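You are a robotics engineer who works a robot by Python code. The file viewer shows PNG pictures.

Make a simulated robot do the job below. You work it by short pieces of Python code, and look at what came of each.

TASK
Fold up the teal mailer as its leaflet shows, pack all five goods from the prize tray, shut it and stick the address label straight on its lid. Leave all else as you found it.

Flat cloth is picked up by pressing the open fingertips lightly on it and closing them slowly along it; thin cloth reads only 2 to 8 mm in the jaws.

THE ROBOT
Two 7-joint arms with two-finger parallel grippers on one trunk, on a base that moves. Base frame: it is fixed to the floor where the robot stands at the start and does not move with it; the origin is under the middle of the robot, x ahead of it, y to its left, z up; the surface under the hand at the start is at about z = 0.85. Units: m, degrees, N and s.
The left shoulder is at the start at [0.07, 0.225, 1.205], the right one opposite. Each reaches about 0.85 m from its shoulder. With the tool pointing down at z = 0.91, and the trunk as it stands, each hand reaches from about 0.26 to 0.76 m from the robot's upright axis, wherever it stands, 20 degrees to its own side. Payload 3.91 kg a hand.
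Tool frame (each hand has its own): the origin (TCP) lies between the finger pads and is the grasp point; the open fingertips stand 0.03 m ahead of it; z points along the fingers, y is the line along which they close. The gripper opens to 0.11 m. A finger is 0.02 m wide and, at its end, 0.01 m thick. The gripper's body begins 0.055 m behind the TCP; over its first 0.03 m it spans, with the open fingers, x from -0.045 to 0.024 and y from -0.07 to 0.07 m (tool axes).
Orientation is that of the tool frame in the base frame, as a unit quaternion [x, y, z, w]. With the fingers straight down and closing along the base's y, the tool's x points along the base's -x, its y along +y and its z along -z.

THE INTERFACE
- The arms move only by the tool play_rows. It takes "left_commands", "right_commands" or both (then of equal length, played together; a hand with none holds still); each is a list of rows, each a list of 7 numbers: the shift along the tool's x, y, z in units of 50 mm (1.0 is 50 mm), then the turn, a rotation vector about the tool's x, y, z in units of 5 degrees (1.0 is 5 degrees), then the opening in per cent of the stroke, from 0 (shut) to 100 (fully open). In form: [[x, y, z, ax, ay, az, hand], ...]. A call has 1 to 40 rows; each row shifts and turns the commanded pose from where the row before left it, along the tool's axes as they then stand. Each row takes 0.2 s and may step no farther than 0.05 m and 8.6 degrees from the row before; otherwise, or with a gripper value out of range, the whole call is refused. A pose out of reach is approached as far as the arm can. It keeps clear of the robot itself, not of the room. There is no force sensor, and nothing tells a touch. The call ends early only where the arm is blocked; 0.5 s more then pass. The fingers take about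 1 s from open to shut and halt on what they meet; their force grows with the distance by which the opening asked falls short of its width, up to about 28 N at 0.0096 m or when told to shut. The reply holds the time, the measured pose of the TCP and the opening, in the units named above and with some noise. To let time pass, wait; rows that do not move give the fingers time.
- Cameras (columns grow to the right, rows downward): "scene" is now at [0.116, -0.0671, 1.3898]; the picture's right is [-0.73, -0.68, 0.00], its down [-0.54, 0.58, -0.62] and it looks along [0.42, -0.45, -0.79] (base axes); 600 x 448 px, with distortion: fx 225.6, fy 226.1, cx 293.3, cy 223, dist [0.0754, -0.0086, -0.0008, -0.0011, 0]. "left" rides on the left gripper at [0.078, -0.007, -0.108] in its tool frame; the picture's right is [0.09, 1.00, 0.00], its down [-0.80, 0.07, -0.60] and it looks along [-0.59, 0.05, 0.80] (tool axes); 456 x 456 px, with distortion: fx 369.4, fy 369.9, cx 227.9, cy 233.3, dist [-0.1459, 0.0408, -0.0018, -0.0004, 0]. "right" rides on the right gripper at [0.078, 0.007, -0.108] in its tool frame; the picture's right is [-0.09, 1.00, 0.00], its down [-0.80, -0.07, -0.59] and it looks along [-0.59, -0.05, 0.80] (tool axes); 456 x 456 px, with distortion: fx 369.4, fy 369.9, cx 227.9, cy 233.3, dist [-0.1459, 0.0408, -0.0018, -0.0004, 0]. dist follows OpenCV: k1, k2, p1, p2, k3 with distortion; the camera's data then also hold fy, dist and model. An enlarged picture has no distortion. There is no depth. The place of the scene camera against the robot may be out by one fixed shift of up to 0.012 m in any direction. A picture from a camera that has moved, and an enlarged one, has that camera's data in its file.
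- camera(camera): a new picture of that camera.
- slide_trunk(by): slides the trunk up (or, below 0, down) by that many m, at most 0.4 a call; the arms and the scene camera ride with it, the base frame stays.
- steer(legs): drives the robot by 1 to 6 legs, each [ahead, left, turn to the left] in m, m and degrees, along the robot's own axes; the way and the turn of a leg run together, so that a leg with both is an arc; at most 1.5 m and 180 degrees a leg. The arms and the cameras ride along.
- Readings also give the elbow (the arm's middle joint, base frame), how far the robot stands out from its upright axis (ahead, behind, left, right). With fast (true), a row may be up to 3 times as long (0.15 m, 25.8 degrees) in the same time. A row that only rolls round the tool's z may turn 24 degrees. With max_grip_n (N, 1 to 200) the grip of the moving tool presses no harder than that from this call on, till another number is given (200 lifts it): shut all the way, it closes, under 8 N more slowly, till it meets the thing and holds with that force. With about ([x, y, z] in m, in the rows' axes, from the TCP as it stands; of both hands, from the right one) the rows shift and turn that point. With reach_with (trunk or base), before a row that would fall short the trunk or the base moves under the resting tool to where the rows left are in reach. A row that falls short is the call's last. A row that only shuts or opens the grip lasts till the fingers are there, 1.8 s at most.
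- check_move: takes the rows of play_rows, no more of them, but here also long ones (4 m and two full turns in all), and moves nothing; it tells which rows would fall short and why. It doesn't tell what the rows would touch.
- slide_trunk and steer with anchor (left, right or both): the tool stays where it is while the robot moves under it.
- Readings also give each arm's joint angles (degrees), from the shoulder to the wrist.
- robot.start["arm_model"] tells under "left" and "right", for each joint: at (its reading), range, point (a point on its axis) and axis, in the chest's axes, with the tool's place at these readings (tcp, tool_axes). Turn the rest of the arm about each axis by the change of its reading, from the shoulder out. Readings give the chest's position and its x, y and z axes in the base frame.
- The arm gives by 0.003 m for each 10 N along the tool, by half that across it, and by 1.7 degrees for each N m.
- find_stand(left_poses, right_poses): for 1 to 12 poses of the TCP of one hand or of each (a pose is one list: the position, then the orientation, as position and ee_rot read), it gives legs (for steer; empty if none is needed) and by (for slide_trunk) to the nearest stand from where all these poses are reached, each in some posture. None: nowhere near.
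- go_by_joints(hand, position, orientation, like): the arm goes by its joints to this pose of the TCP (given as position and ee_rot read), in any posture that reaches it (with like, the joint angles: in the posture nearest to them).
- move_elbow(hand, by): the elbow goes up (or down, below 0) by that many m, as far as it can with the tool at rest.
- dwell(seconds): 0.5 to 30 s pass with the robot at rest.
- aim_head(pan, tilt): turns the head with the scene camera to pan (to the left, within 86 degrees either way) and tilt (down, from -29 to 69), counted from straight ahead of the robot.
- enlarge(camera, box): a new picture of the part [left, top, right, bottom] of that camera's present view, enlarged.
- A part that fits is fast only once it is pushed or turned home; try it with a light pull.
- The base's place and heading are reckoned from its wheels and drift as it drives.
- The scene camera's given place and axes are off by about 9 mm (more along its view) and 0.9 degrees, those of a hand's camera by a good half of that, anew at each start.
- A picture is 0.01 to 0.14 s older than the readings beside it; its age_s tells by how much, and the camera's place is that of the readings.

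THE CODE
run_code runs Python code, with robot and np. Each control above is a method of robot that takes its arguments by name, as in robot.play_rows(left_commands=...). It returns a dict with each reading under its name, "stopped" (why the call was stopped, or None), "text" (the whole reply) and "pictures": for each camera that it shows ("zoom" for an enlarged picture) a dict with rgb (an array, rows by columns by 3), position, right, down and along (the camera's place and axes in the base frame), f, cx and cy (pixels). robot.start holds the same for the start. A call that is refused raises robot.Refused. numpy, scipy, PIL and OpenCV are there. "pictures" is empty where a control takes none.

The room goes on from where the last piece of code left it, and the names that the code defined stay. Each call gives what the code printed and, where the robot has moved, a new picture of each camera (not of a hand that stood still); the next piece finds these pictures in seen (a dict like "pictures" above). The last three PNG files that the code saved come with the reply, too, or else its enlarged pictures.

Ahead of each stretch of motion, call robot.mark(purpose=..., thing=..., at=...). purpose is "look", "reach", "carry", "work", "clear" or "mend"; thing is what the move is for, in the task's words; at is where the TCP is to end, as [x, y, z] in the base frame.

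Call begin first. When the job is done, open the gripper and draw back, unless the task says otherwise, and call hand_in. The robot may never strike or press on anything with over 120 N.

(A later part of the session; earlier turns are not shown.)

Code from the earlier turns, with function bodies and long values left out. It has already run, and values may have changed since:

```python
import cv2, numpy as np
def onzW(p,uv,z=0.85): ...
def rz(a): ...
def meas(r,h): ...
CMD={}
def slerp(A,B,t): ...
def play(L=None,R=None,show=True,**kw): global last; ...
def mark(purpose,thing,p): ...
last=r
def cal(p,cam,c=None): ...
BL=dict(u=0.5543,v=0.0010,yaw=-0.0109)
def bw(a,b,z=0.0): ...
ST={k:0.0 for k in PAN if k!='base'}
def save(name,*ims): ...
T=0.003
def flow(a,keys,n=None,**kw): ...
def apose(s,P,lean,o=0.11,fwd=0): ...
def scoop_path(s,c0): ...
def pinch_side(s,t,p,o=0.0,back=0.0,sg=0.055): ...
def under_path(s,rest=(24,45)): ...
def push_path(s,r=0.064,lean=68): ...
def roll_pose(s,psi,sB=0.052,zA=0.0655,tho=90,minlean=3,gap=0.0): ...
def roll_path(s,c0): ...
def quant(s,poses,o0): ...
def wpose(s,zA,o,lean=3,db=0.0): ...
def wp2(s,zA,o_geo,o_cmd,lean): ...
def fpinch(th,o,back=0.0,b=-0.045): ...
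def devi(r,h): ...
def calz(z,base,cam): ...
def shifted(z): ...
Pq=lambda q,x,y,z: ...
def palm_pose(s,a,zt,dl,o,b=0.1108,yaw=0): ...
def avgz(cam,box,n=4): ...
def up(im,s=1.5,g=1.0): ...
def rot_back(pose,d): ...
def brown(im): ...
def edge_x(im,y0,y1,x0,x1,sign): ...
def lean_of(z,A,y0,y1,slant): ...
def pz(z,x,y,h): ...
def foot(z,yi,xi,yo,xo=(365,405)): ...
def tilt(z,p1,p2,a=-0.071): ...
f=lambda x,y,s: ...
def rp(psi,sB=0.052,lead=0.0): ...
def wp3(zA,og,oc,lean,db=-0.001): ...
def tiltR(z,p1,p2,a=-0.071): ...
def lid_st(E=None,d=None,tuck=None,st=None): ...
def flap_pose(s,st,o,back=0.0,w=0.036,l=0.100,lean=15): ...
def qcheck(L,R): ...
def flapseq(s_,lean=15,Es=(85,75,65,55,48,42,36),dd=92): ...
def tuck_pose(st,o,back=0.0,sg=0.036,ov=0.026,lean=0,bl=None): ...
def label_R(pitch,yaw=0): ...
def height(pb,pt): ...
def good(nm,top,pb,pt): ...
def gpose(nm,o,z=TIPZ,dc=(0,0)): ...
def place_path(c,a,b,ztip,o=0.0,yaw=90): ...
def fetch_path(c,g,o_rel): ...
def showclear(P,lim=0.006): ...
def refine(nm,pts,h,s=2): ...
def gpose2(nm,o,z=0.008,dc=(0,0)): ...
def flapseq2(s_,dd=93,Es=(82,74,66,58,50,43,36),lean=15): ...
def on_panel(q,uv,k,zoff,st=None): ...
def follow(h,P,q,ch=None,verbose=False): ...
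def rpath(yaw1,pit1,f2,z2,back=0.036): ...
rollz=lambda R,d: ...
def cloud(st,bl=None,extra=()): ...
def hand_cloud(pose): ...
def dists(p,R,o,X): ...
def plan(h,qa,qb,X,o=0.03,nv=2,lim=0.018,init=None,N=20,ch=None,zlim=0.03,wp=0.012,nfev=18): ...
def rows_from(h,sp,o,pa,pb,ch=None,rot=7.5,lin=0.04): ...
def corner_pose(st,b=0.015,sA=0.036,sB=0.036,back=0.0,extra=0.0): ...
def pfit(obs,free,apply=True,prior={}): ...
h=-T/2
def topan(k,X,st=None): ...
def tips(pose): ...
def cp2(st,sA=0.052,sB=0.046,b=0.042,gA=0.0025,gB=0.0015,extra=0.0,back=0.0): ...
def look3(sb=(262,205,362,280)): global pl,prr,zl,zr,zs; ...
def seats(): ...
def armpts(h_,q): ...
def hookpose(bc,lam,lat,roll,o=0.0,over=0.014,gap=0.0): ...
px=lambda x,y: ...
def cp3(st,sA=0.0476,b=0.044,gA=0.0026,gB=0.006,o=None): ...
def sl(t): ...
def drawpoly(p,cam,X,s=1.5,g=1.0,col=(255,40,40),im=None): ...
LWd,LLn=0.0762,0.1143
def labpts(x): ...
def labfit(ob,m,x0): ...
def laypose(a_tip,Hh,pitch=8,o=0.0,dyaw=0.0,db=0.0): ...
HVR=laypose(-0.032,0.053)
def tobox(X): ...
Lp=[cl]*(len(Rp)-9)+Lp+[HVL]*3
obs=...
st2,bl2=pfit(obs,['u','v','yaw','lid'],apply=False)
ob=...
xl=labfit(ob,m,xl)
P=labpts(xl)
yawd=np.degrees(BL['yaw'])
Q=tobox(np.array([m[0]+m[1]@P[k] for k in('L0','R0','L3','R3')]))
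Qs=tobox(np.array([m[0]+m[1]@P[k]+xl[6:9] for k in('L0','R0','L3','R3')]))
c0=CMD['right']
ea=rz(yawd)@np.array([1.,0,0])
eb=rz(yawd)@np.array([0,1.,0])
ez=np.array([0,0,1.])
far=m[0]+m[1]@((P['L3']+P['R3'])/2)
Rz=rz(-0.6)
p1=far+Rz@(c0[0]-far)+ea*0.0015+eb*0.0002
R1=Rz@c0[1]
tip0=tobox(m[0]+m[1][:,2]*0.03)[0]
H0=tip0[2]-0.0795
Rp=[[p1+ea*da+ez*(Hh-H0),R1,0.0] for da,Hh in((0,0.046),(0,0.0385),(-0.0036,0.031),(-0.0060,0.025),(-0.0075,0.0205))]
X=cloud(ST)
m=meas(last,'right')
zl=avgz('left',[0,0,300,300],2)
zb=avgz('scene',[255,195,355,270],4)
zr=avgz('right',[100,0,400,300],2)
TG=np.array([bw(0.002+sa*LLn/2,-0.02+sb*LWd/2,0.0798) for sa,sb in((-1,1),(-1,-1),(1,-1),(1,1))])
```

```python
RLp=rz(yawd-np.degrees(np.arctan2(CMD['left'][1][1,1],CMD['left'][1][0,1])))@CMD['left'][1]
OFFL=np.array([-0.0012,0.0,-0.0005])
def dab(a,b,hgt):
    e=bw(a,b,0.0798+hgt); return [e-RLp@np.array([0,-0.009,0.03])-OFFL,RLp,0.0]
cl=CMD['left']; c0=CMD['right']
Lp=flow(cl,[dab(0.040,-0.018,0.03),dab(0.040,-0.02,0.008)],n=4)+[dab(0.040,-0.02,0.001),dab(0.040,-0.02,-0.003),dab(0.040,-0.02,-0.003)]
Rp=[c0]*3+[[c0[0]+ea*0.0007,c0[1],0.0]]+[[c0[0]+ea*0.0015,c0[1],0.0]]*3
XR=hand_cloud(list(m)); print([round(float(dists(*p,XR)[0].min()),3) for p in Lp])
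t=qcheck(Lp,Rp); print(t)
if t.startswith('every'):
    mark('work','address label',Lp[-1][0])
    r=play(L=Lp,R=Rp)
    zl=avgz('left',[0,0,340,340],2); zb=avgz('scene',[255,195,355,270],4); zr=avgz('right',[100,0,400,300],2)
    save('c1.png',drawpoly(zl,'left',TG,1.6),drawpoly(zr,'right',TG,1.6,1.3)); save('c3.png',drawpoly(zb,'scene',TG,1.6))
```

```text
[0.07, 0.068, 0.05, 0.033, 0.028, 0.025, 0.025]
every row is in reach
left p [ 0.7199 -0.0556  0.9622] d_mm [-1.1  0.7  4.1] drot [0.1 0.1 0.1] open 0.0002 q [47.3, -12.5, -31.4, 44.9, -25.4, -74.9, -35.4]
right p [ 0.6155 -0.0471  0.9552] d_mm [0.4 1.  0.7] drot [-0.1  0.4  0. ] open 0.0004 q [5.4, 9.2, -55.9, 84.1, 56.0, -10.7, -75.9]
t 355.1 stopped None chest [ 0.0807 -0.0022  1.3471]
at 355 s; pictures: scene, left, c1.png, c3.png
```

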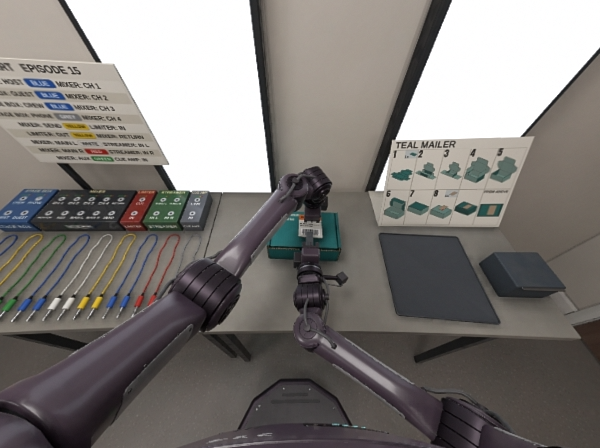

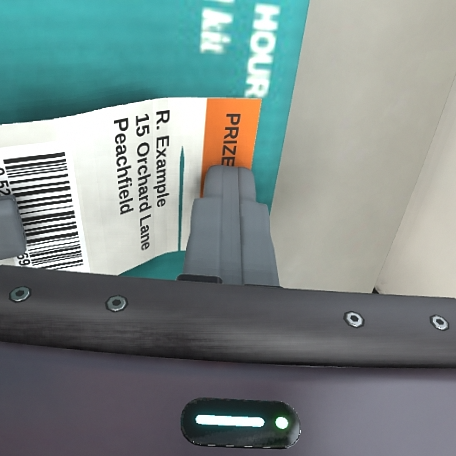

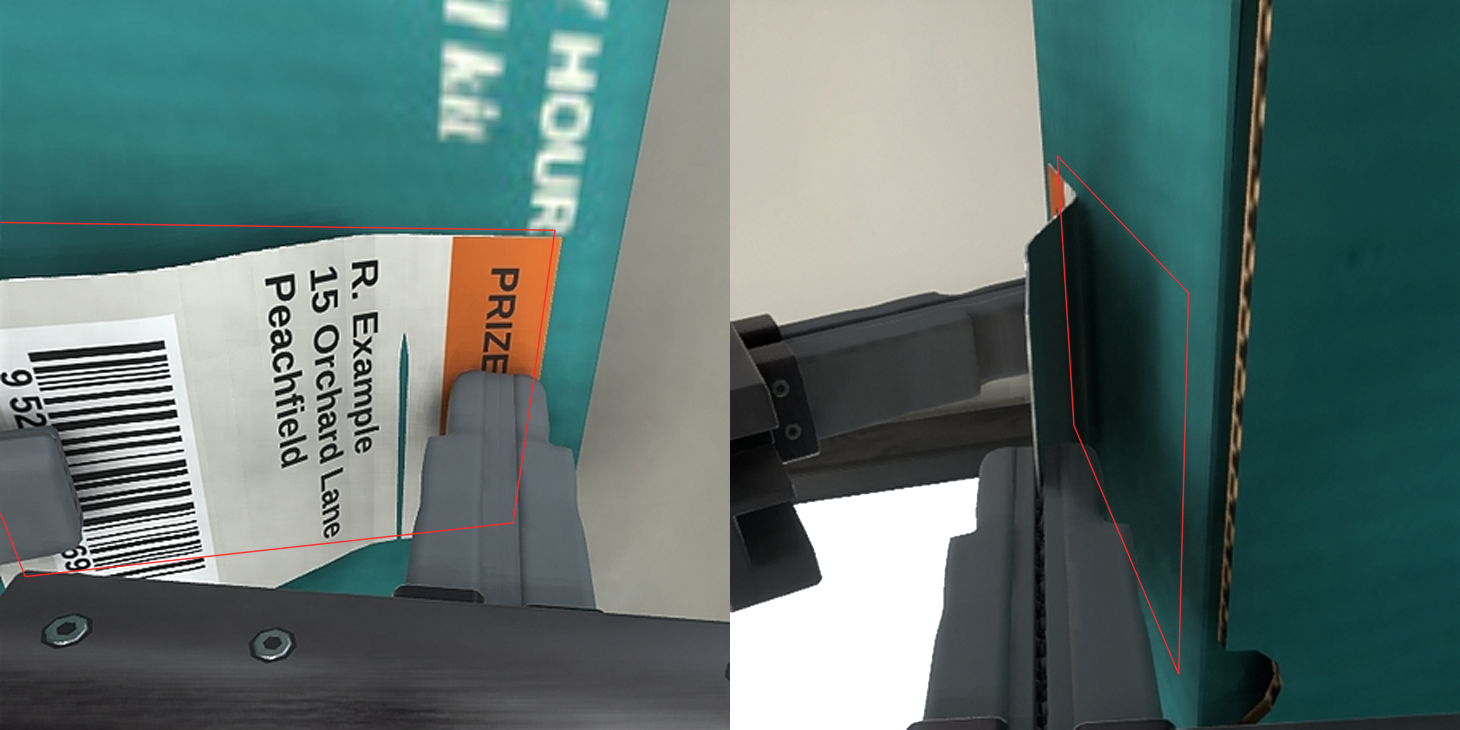

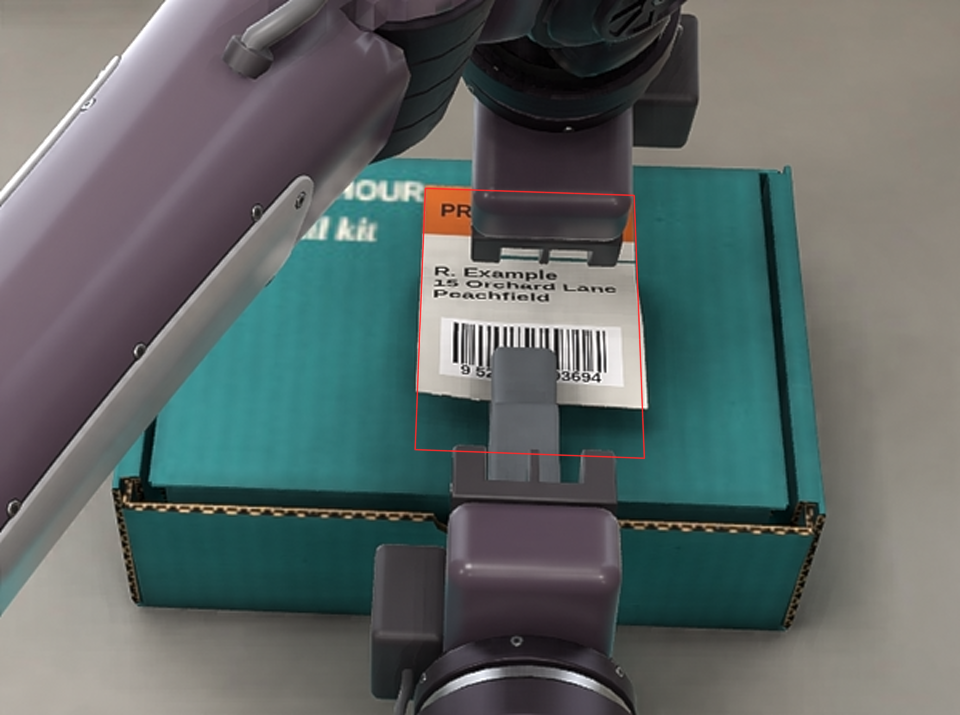

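```python
c0=CMD['right']; z=c0[1][:,2]
REST=[np.array([0.53,-0.20,1.02]),label_R(14,6),0.11]
Rp=[[c0[0],c0[1],0.006],[c0[0]-z*0.008,c0[1],0.006],[c0[0]-z*0.022,c0[1],0.006]]
Rp+=flow(Rp[-1],[[c0[0]-z*0.05+[0,-0.004,0.004],c0[1],0.006],[np.array([0.545,-0.10,0.99]),slerp(c0[1],REST[1],0.5),0.05],REST],lin=0.035)
X=cloud(ST); print([np.round(dists(*p,X)[0].min()-T/2,4) for p in Rp]); print([round(p[2],3) for p in Rp]); print(follow('right',Rp,np.array(last['right_joint angles']))[0])
t=qcheck(None,Rp); print(t)
if t.startswith('every'):
    mark('clear','address label',REST[0])
    r=play(R=Rp)
    zl=avgz('left',[0,0,340,340],2); zb=avgz('scene',[255,195,355,270],4); zr=robot.camera(camera='right')['pictures']['right']
    save('c1.png',drawpoly(zl,'left',TG,1.6),drawpoly(zr,'right',TG,1.6,1.3)); save('c3.png',drawpoly(zb,'scene',TG,1.6))
```

```text
[np.float64(0.0047), np.float64(0.0049), np.float64(0.0064), np.float64(0.0157), np.float64(0.0254), np.float64(0.0315), np.float64(0.0379), np.float64(0.0455), np.float64(0.057), np.float64(0.0714)]
[0.006, 0.006, 0.006, 0.006, 0.015, 0.044, 0.066, 0.084, 0.099, 0.11]
[29 30 29 29 31 34 30 26 22 21]
every row is in reach
left p [ 0.7201 -0.0555  0.9621] d_mm [-1.   0.8  4. ] drot [ 0.1 -0.2 -0. ] open 0.0002 q [47.0, -12.2, -31.3, 45.4, -25.5, -74.7, -35.4]
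right p [ 0.5307 -0.1974  1.0182] d_mm [ 0.7  2.6 -1.8] drot [-0.   0.1  0. ] open 0.1100 q [-10.7, 54.0, -49.1, 123.1, 47.0, -21.2, -61.0]
t 358.3 stopped None chest [ 0.0792 -0.0034  1.3475]
at 358 s; pictures: scene, right, c1.png, c3.png
```

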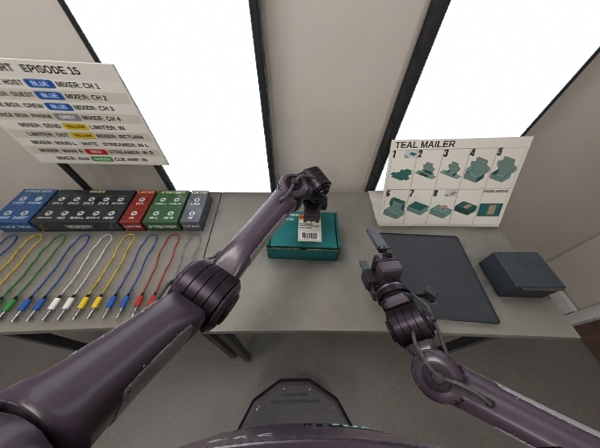

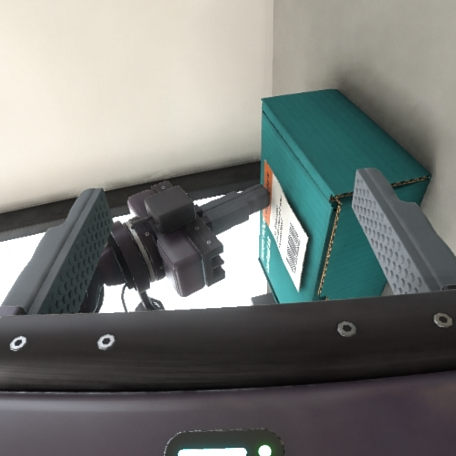

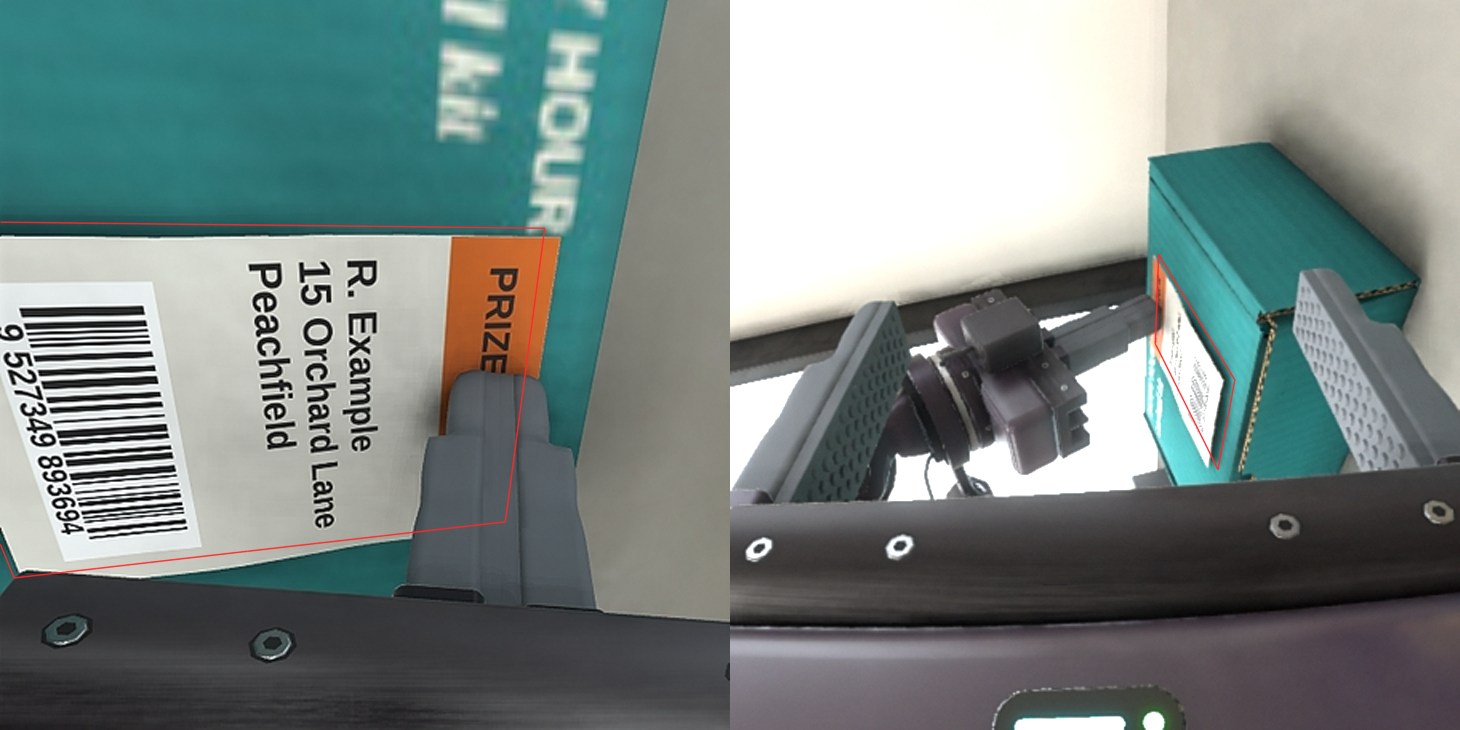

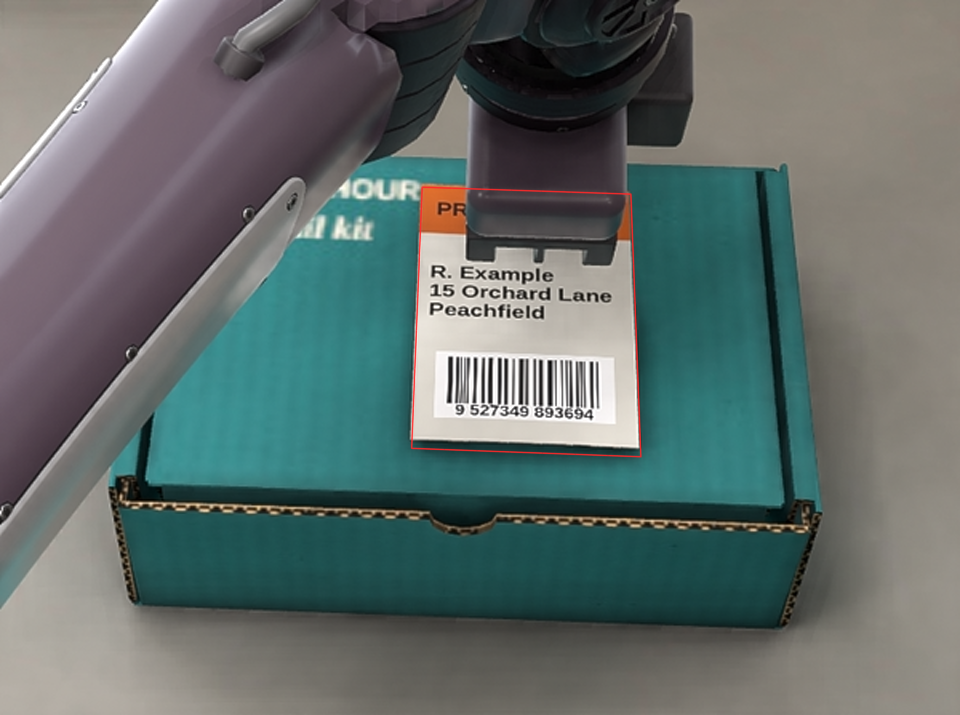

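```python
cl=CMD['left']; b_=-0.0205
Lp=[dab(0.039,b_,0.007),dab(0.022,b_,0.014),dab(0.004,b_,0.008),dab(0.002,b_,0.0),dab(0.002,b_,-0.0035),dab(0.002,b_,-0.0035),dab(0.002,b_,-0.0035),
    dab(0.001,b_,0.006),dab(-0.017,b_,0.013),dab(-0.036,b_,0.007),dab(-0.038,b_,-0.001),dab(-0.038,b_,-0.0048),dab(-0.038,b_,-0.0048)]
t=qcheck(Lp,None); print(t)
if t.startswith('every'):
    mark('work','address label',Lp[-1][0])
    r=play(L=Lp)
    zl=avgz('left',[60,0,456,340],2); zb=avgz('scene',[255,195,355,270],4); zr=avgz('right',[220,120,400,300],2)
    save('c1.png',up(zl['rgb'],1.6),up(zr['rgb'],1.6,1.1)); save('c3.png',drawpoly(zb,'scene',TG,1.6))
```

```text
every row is in reach
left p [ 0.6429 -0.0514  0.9586] d_mm [-0.3  0.9  2.3] drot [ 0.1 -0.1 -0. ] open 0.0002 q [31.4, -7.3, -33.3, 70.6, -30.3, -85.1, -29.1]
right p [ 0.5309 -0.1977  1.0181] d_mm [ 0.9  2.3 -1.9] drot [-0.   0.1  0. ] open 0.1100 q [-10.7, 54.0, -49.1, 123.0, 47.0, -21.1, -60.9]
t 361.1 stopped None chest [ 0.0791 -0.0032  1.3476]
at 361 s; pictures: scene, left, c1.png, c3.png
```

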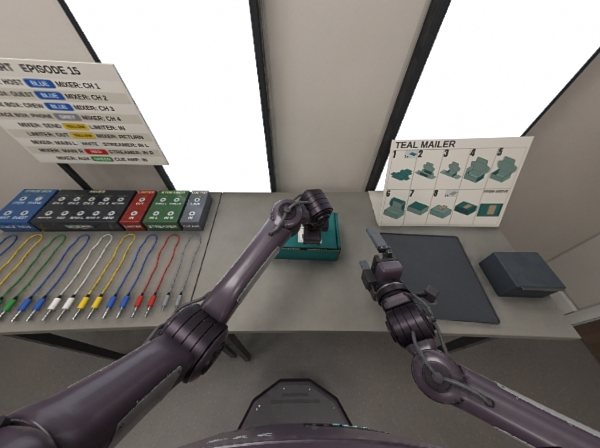

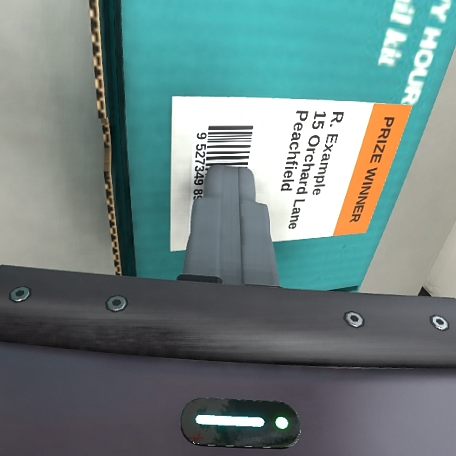

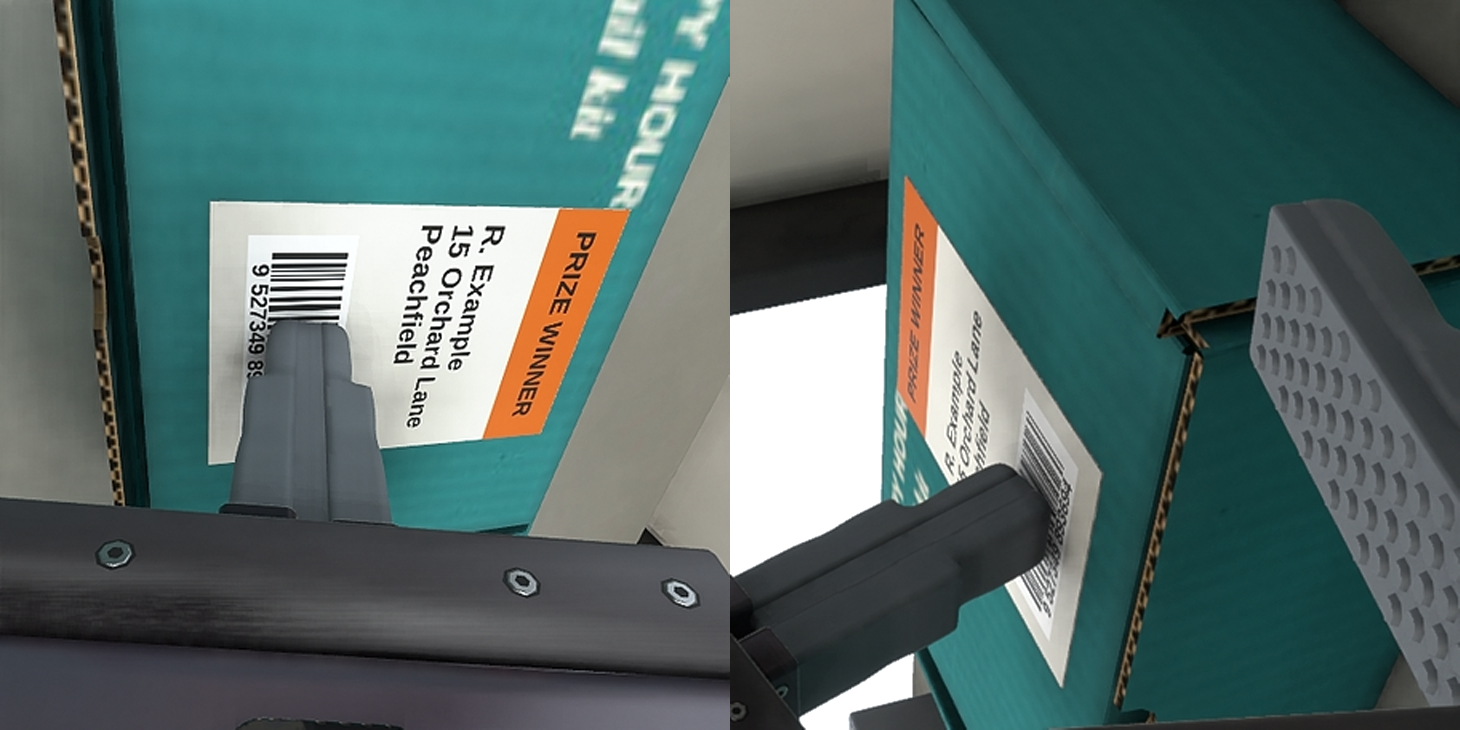

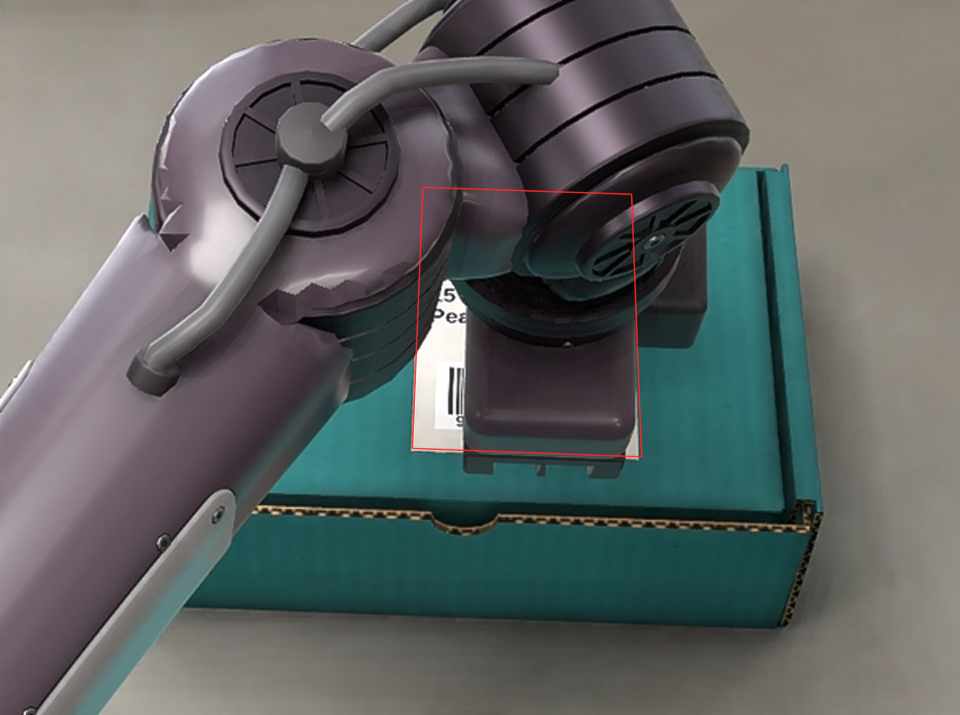

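```python
cl=CMD['left']
UPL=[cl[0]+np.array([-0.008,0.015,0.06]),RLp,0.05]
Lp=[[cl[0]+[0,0,0.008],RLp,0.0],[cl[0]+[-0.002,0.002,0.028],RLp,0.0],[cl[0]+[-0.005,0.008,0.048],RLp,0.05],UPL]
mark('clear','address label',UPL[0])
r=play(L=Lp)
zl=avgz('left',[90,0,430,340],3); zr=avgz('right',[235,140,385,290],3)
save('c1.png',up(zl['rgb'],2.2)); save('c2.png',up(zr['rgb'],2.2,1.1))
```

```text
left p [ 0.635  -0.036   1.0147] d_mm [-0.2  1.3 -1.6] drot [0.2 0.2 0. ] open 0.0504 q [28.6, -10.2, -25.4, 80.6, -34.3, -95.9, -32.1]
right p [ 0.5301 -0.1978  1.0182] d_mm [ 0.1  2.2 -1.8] drot [-0.   0.1  0. ] open 0.1100 q [-10.7, 54.0, -49.1, 123.1, 47.0, -21.1, -61.0]
t 362.4 stopped None chest [ 0.0789 -0.0024  1.3468]
at 362 s; pictures: scene, left, c1.png, c2.png
```

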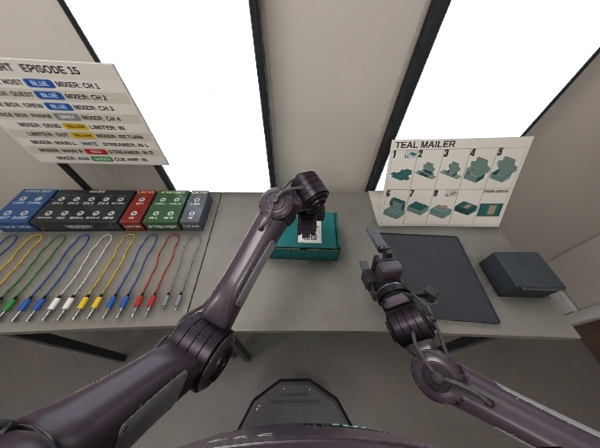

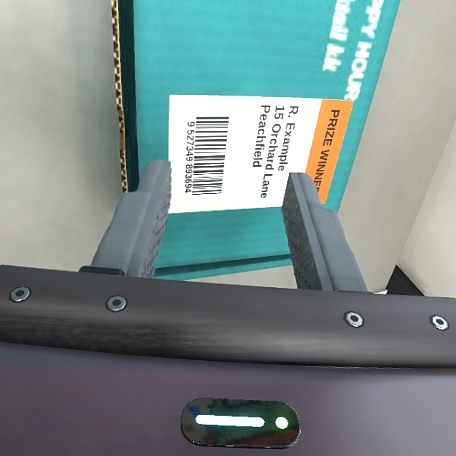

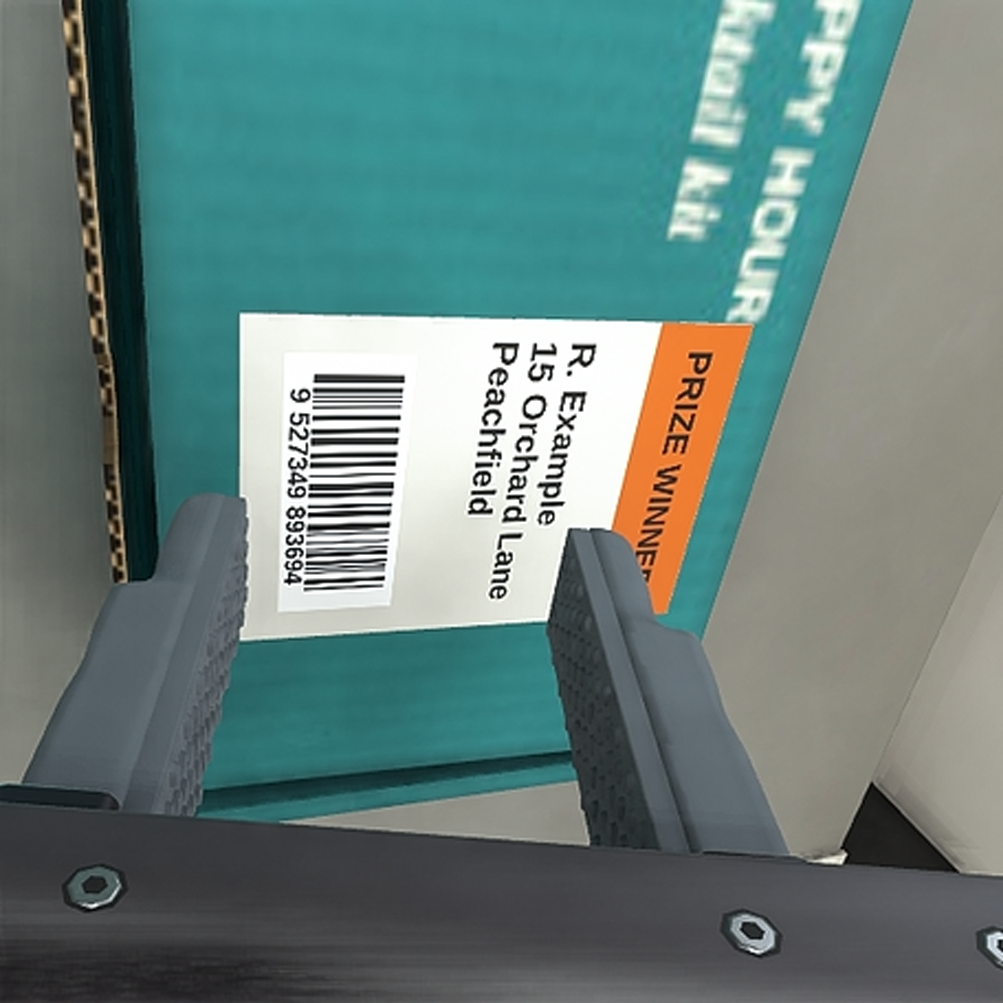

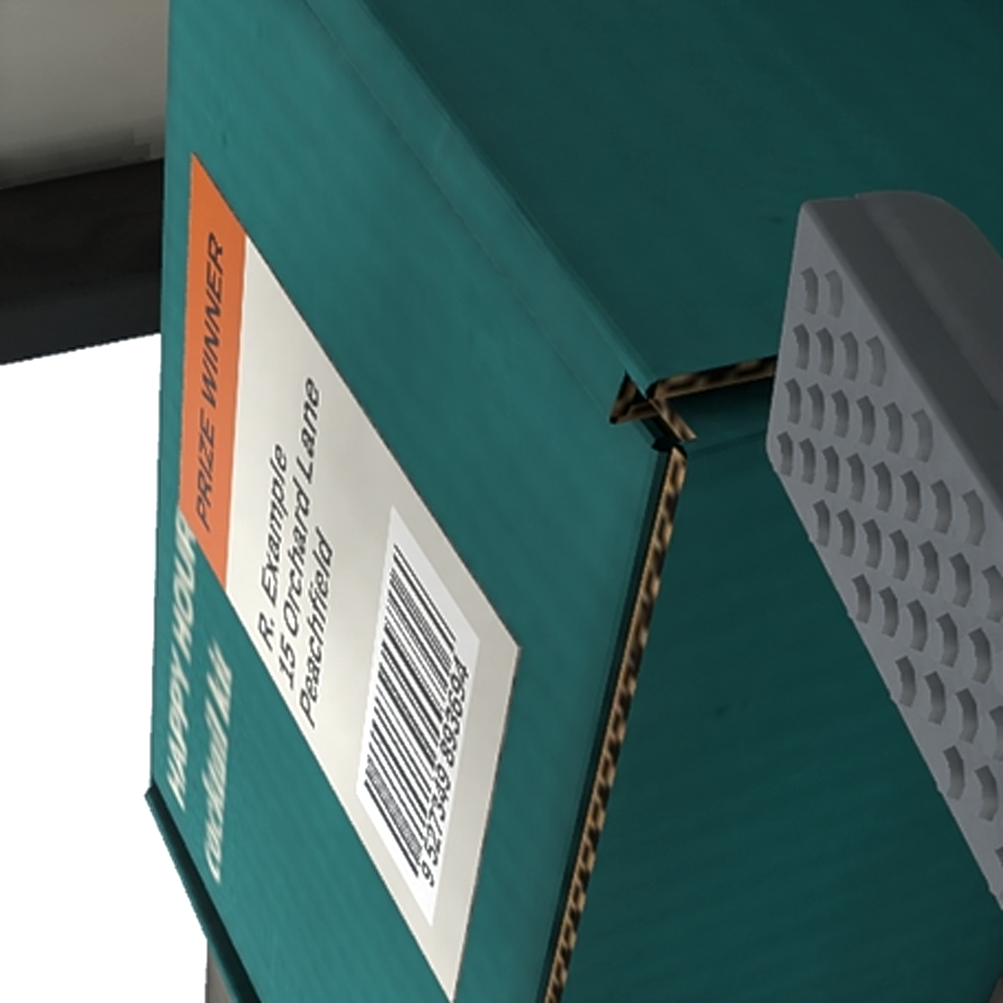

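```python
cl=CMD['left']
END=[np.array([0.58,0.16,1.06]),RLp,0.11]
Lp=flow(cl,[[np.array([0.62,0.03,1.045]),RLp,0.09],END])
t=qcheck(Lp,None); print(t)
if t.startswith('every'):
    mark('clear','teal mailer',END[0])
    r=play(L=Lp)
    zb=avgz('scene',[255,195,355,270],4); ps=robot.camera(camera='scene')['pictures']['scene']; zl=avgz('left',[60,40,400,330],2)
    save('c1.png',up(ps['rgb'],1.8)); save('c2.png',up(zl['rgb'],1.8)); save('c3.png',up(zb['rgb'],2.0))
```

```text
every row is in reach
left p [0.5797 0.1598 1.0616] d_mm [-0.3 -0.2  1.6] drot [ 0.1  0.1 -0.2] open 0.1098 q [10.4, -9.7, 0.5, 113.6, -27.7, -108.6, -68.8]
right p [ 0.53   -0.1976  1.0182] d_mm [-0.   2.4 -1.8] drot [-0.   0.1  0. ] open 0.1100 q [-10.7, 54.1, -49.0, 123.0, 46.9, -21.1, -60.8]
t 364.6 stopped None chest [ 0.0782 -0.0023  1.3457]
at 365 s; pictures: scene, left, c1.png, c2.png, c3.png
```

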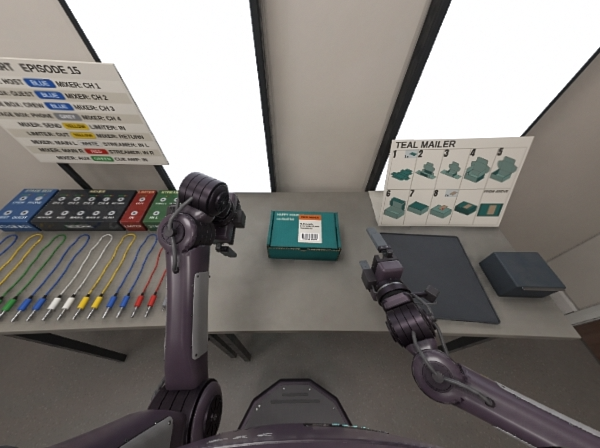

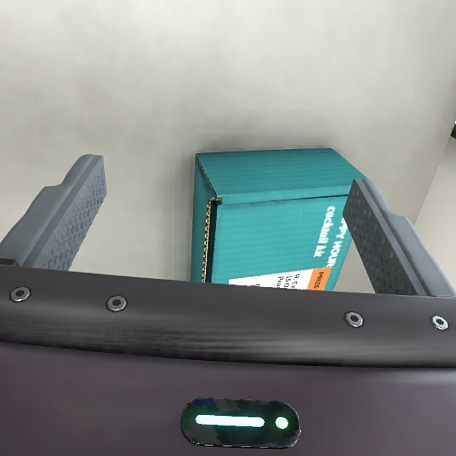

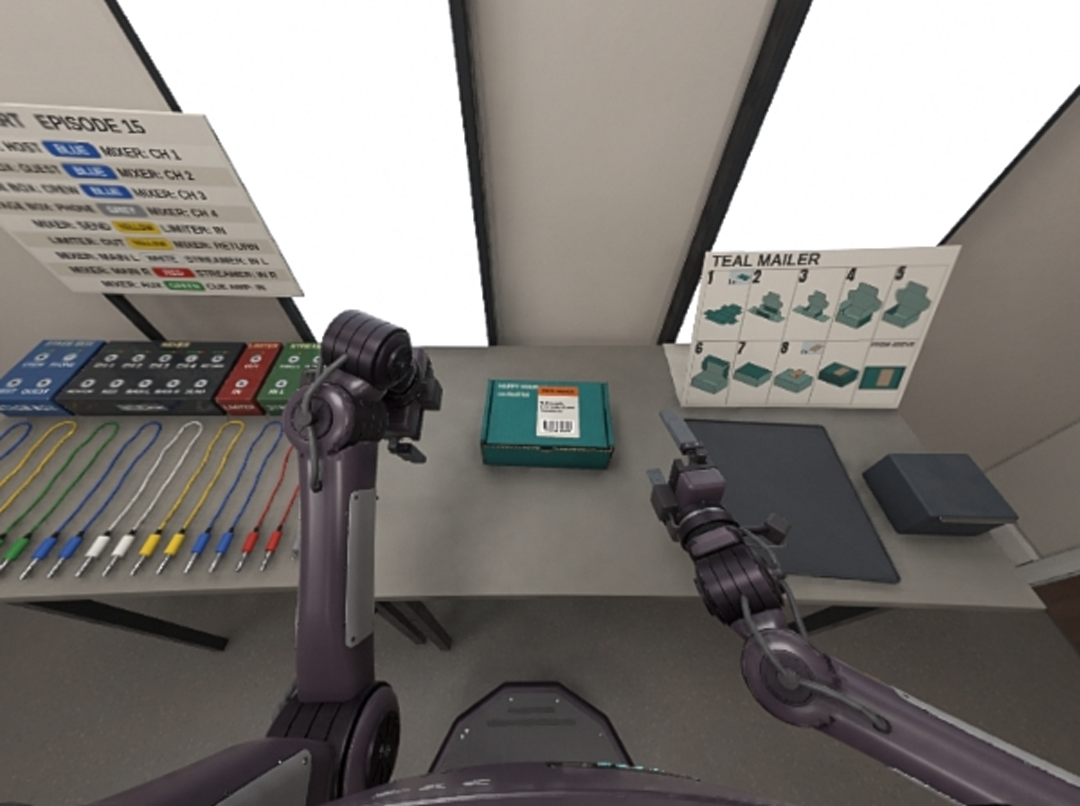

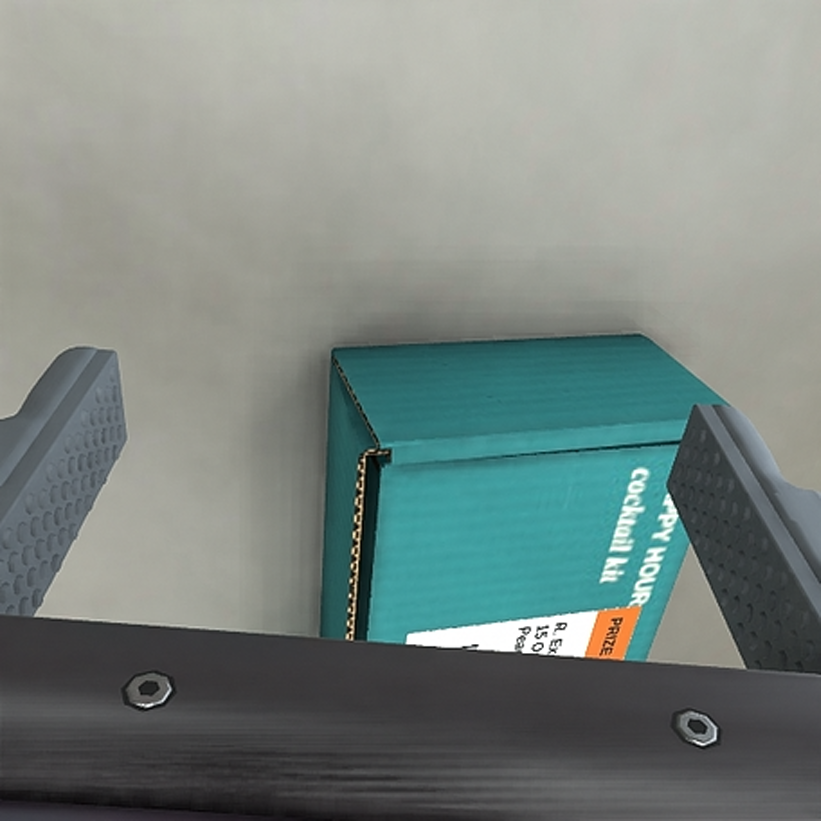

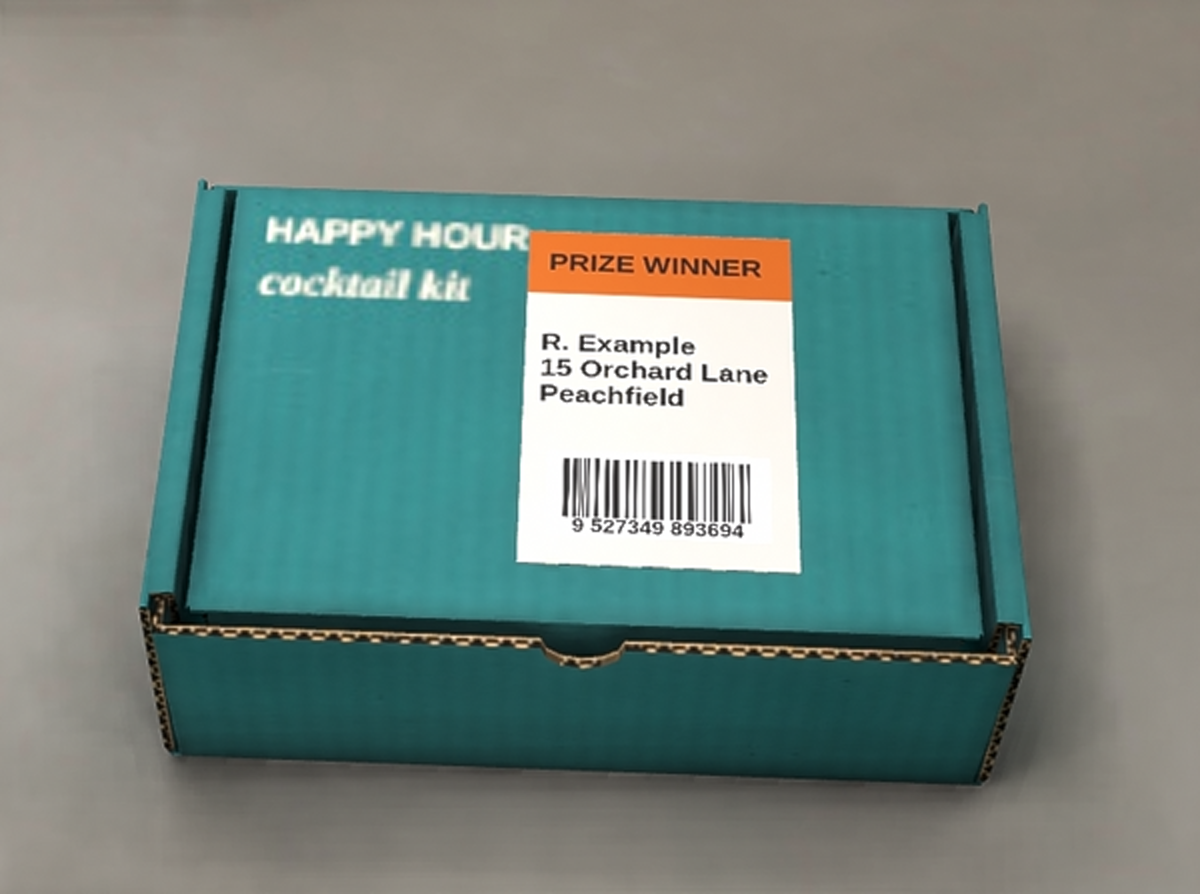

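```python
Hm=cv2.getPerspectiveTransform(np.float32([[186,608],[980,637],[947,213],[237,192]]),np.float32([[-0.0715,0.1042],[-0.0715,-0.1042],[0.0715,-0.1042],[0.0715,0.1042]]))
Lc=cv2.perspectiveTransform(np.float32([[[517,561],[801,573],[791,240],[529,231]]]),Hm)[0]; print(np.round(Lc,4),'centre',np.round(Lc.mean(0),4))
print('angle',np.degrees(np.arctan2((Lc[2,1]+Lc[3,1]-Lc[0,1]-Lc[1,1]),(Lc[2,0]+Lc[3,0]-Lc[0,0]-Lc[1,0]))),np.degrees(np.arctan2(Lc[1,0]-Lc[0,0]+Lc[2,0]-Lc[3,0],Lc[0,1]-Lc[1,1]+Lc[3,1]-Lc[2,1])))
za=avgz('right',[235,140,385,290],3)
robot.dwell(seconds=5)
zc=avgz('right',[235,140,385,290],3); zb2=avgz('scene',[255,195,355,270],4)
g=lambda p:cv2.cvtColor(p['rgb'],cv2.COLOR_RGB2GRAY).astype(np.float32)
print('shift px right cam',cv2.phaseCorrelate(g(za),g(zc))[0],'scene',cv2.phaseCorrelate(g(zb),g(zb2))[0])
# tray and dispenser corners: start against now
q0=cal(robot.start['pictures']['scene'],'scene'); q1=cal(ps,'scene'); s=1.8
for nm,a,b in(('tray near right',(714,385),(900,582)),('tray far right',(635,289),(826,425)),('dispenser near left foot',(704,350),(897,534)),('leaflet left foot',(513,305),(680,407))):
    print(nm,np.round(onzW(q0,px(*a)).ravel()[:2],3),np.round(onzW(q1,px(*b)).ravel()[:2],3))
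save('c1.png',up(za['rgb'],1.5),up(zc['rgb'],1.5))
```

```text
[[-0.0532  0.0173]
 [-0.0538 -0.0582]
 [ 0.0596 -0.0585]
 [ 0.06    0.0175]] centre [ 0.0031 -0.0205]
angle -0.0110145 -0.38260388
shift px right cam (0.01660875719443311, 0.869093373003551) scene (-0.38775499064644237, 0.05314347607023251)
tray near right [ 0.413 -0.557] [ 0.412 -0.559]
tray far right [ 0.699 -0.582] [ 0.7   -0.587]
dispenser near left foot [ 0.489 -0.597] [ 0.485 -0.597]
leaflet left foot [ 0.755 -0.321] [ 0.748 -0.317]
at 370 s; pictures: scene, c1.png
```

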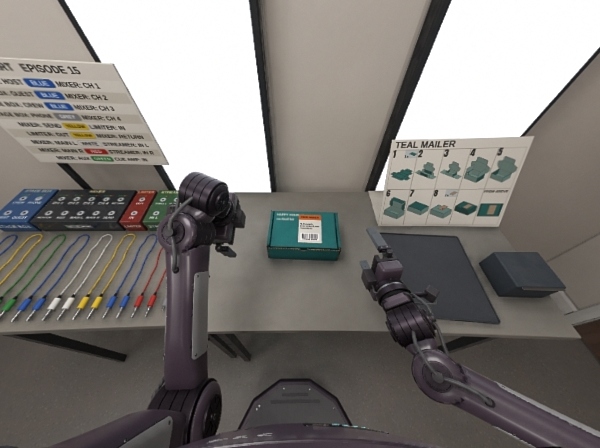

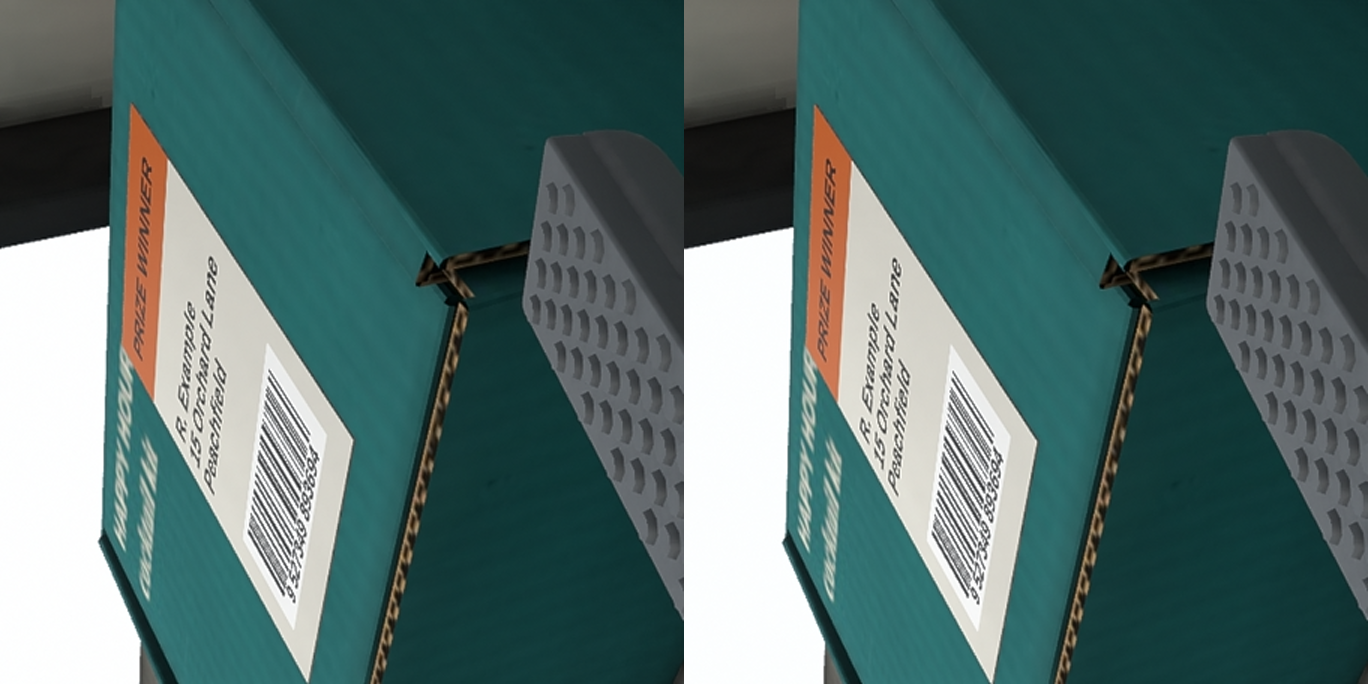

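Request:
hand_in()

```text
Handed in.
```

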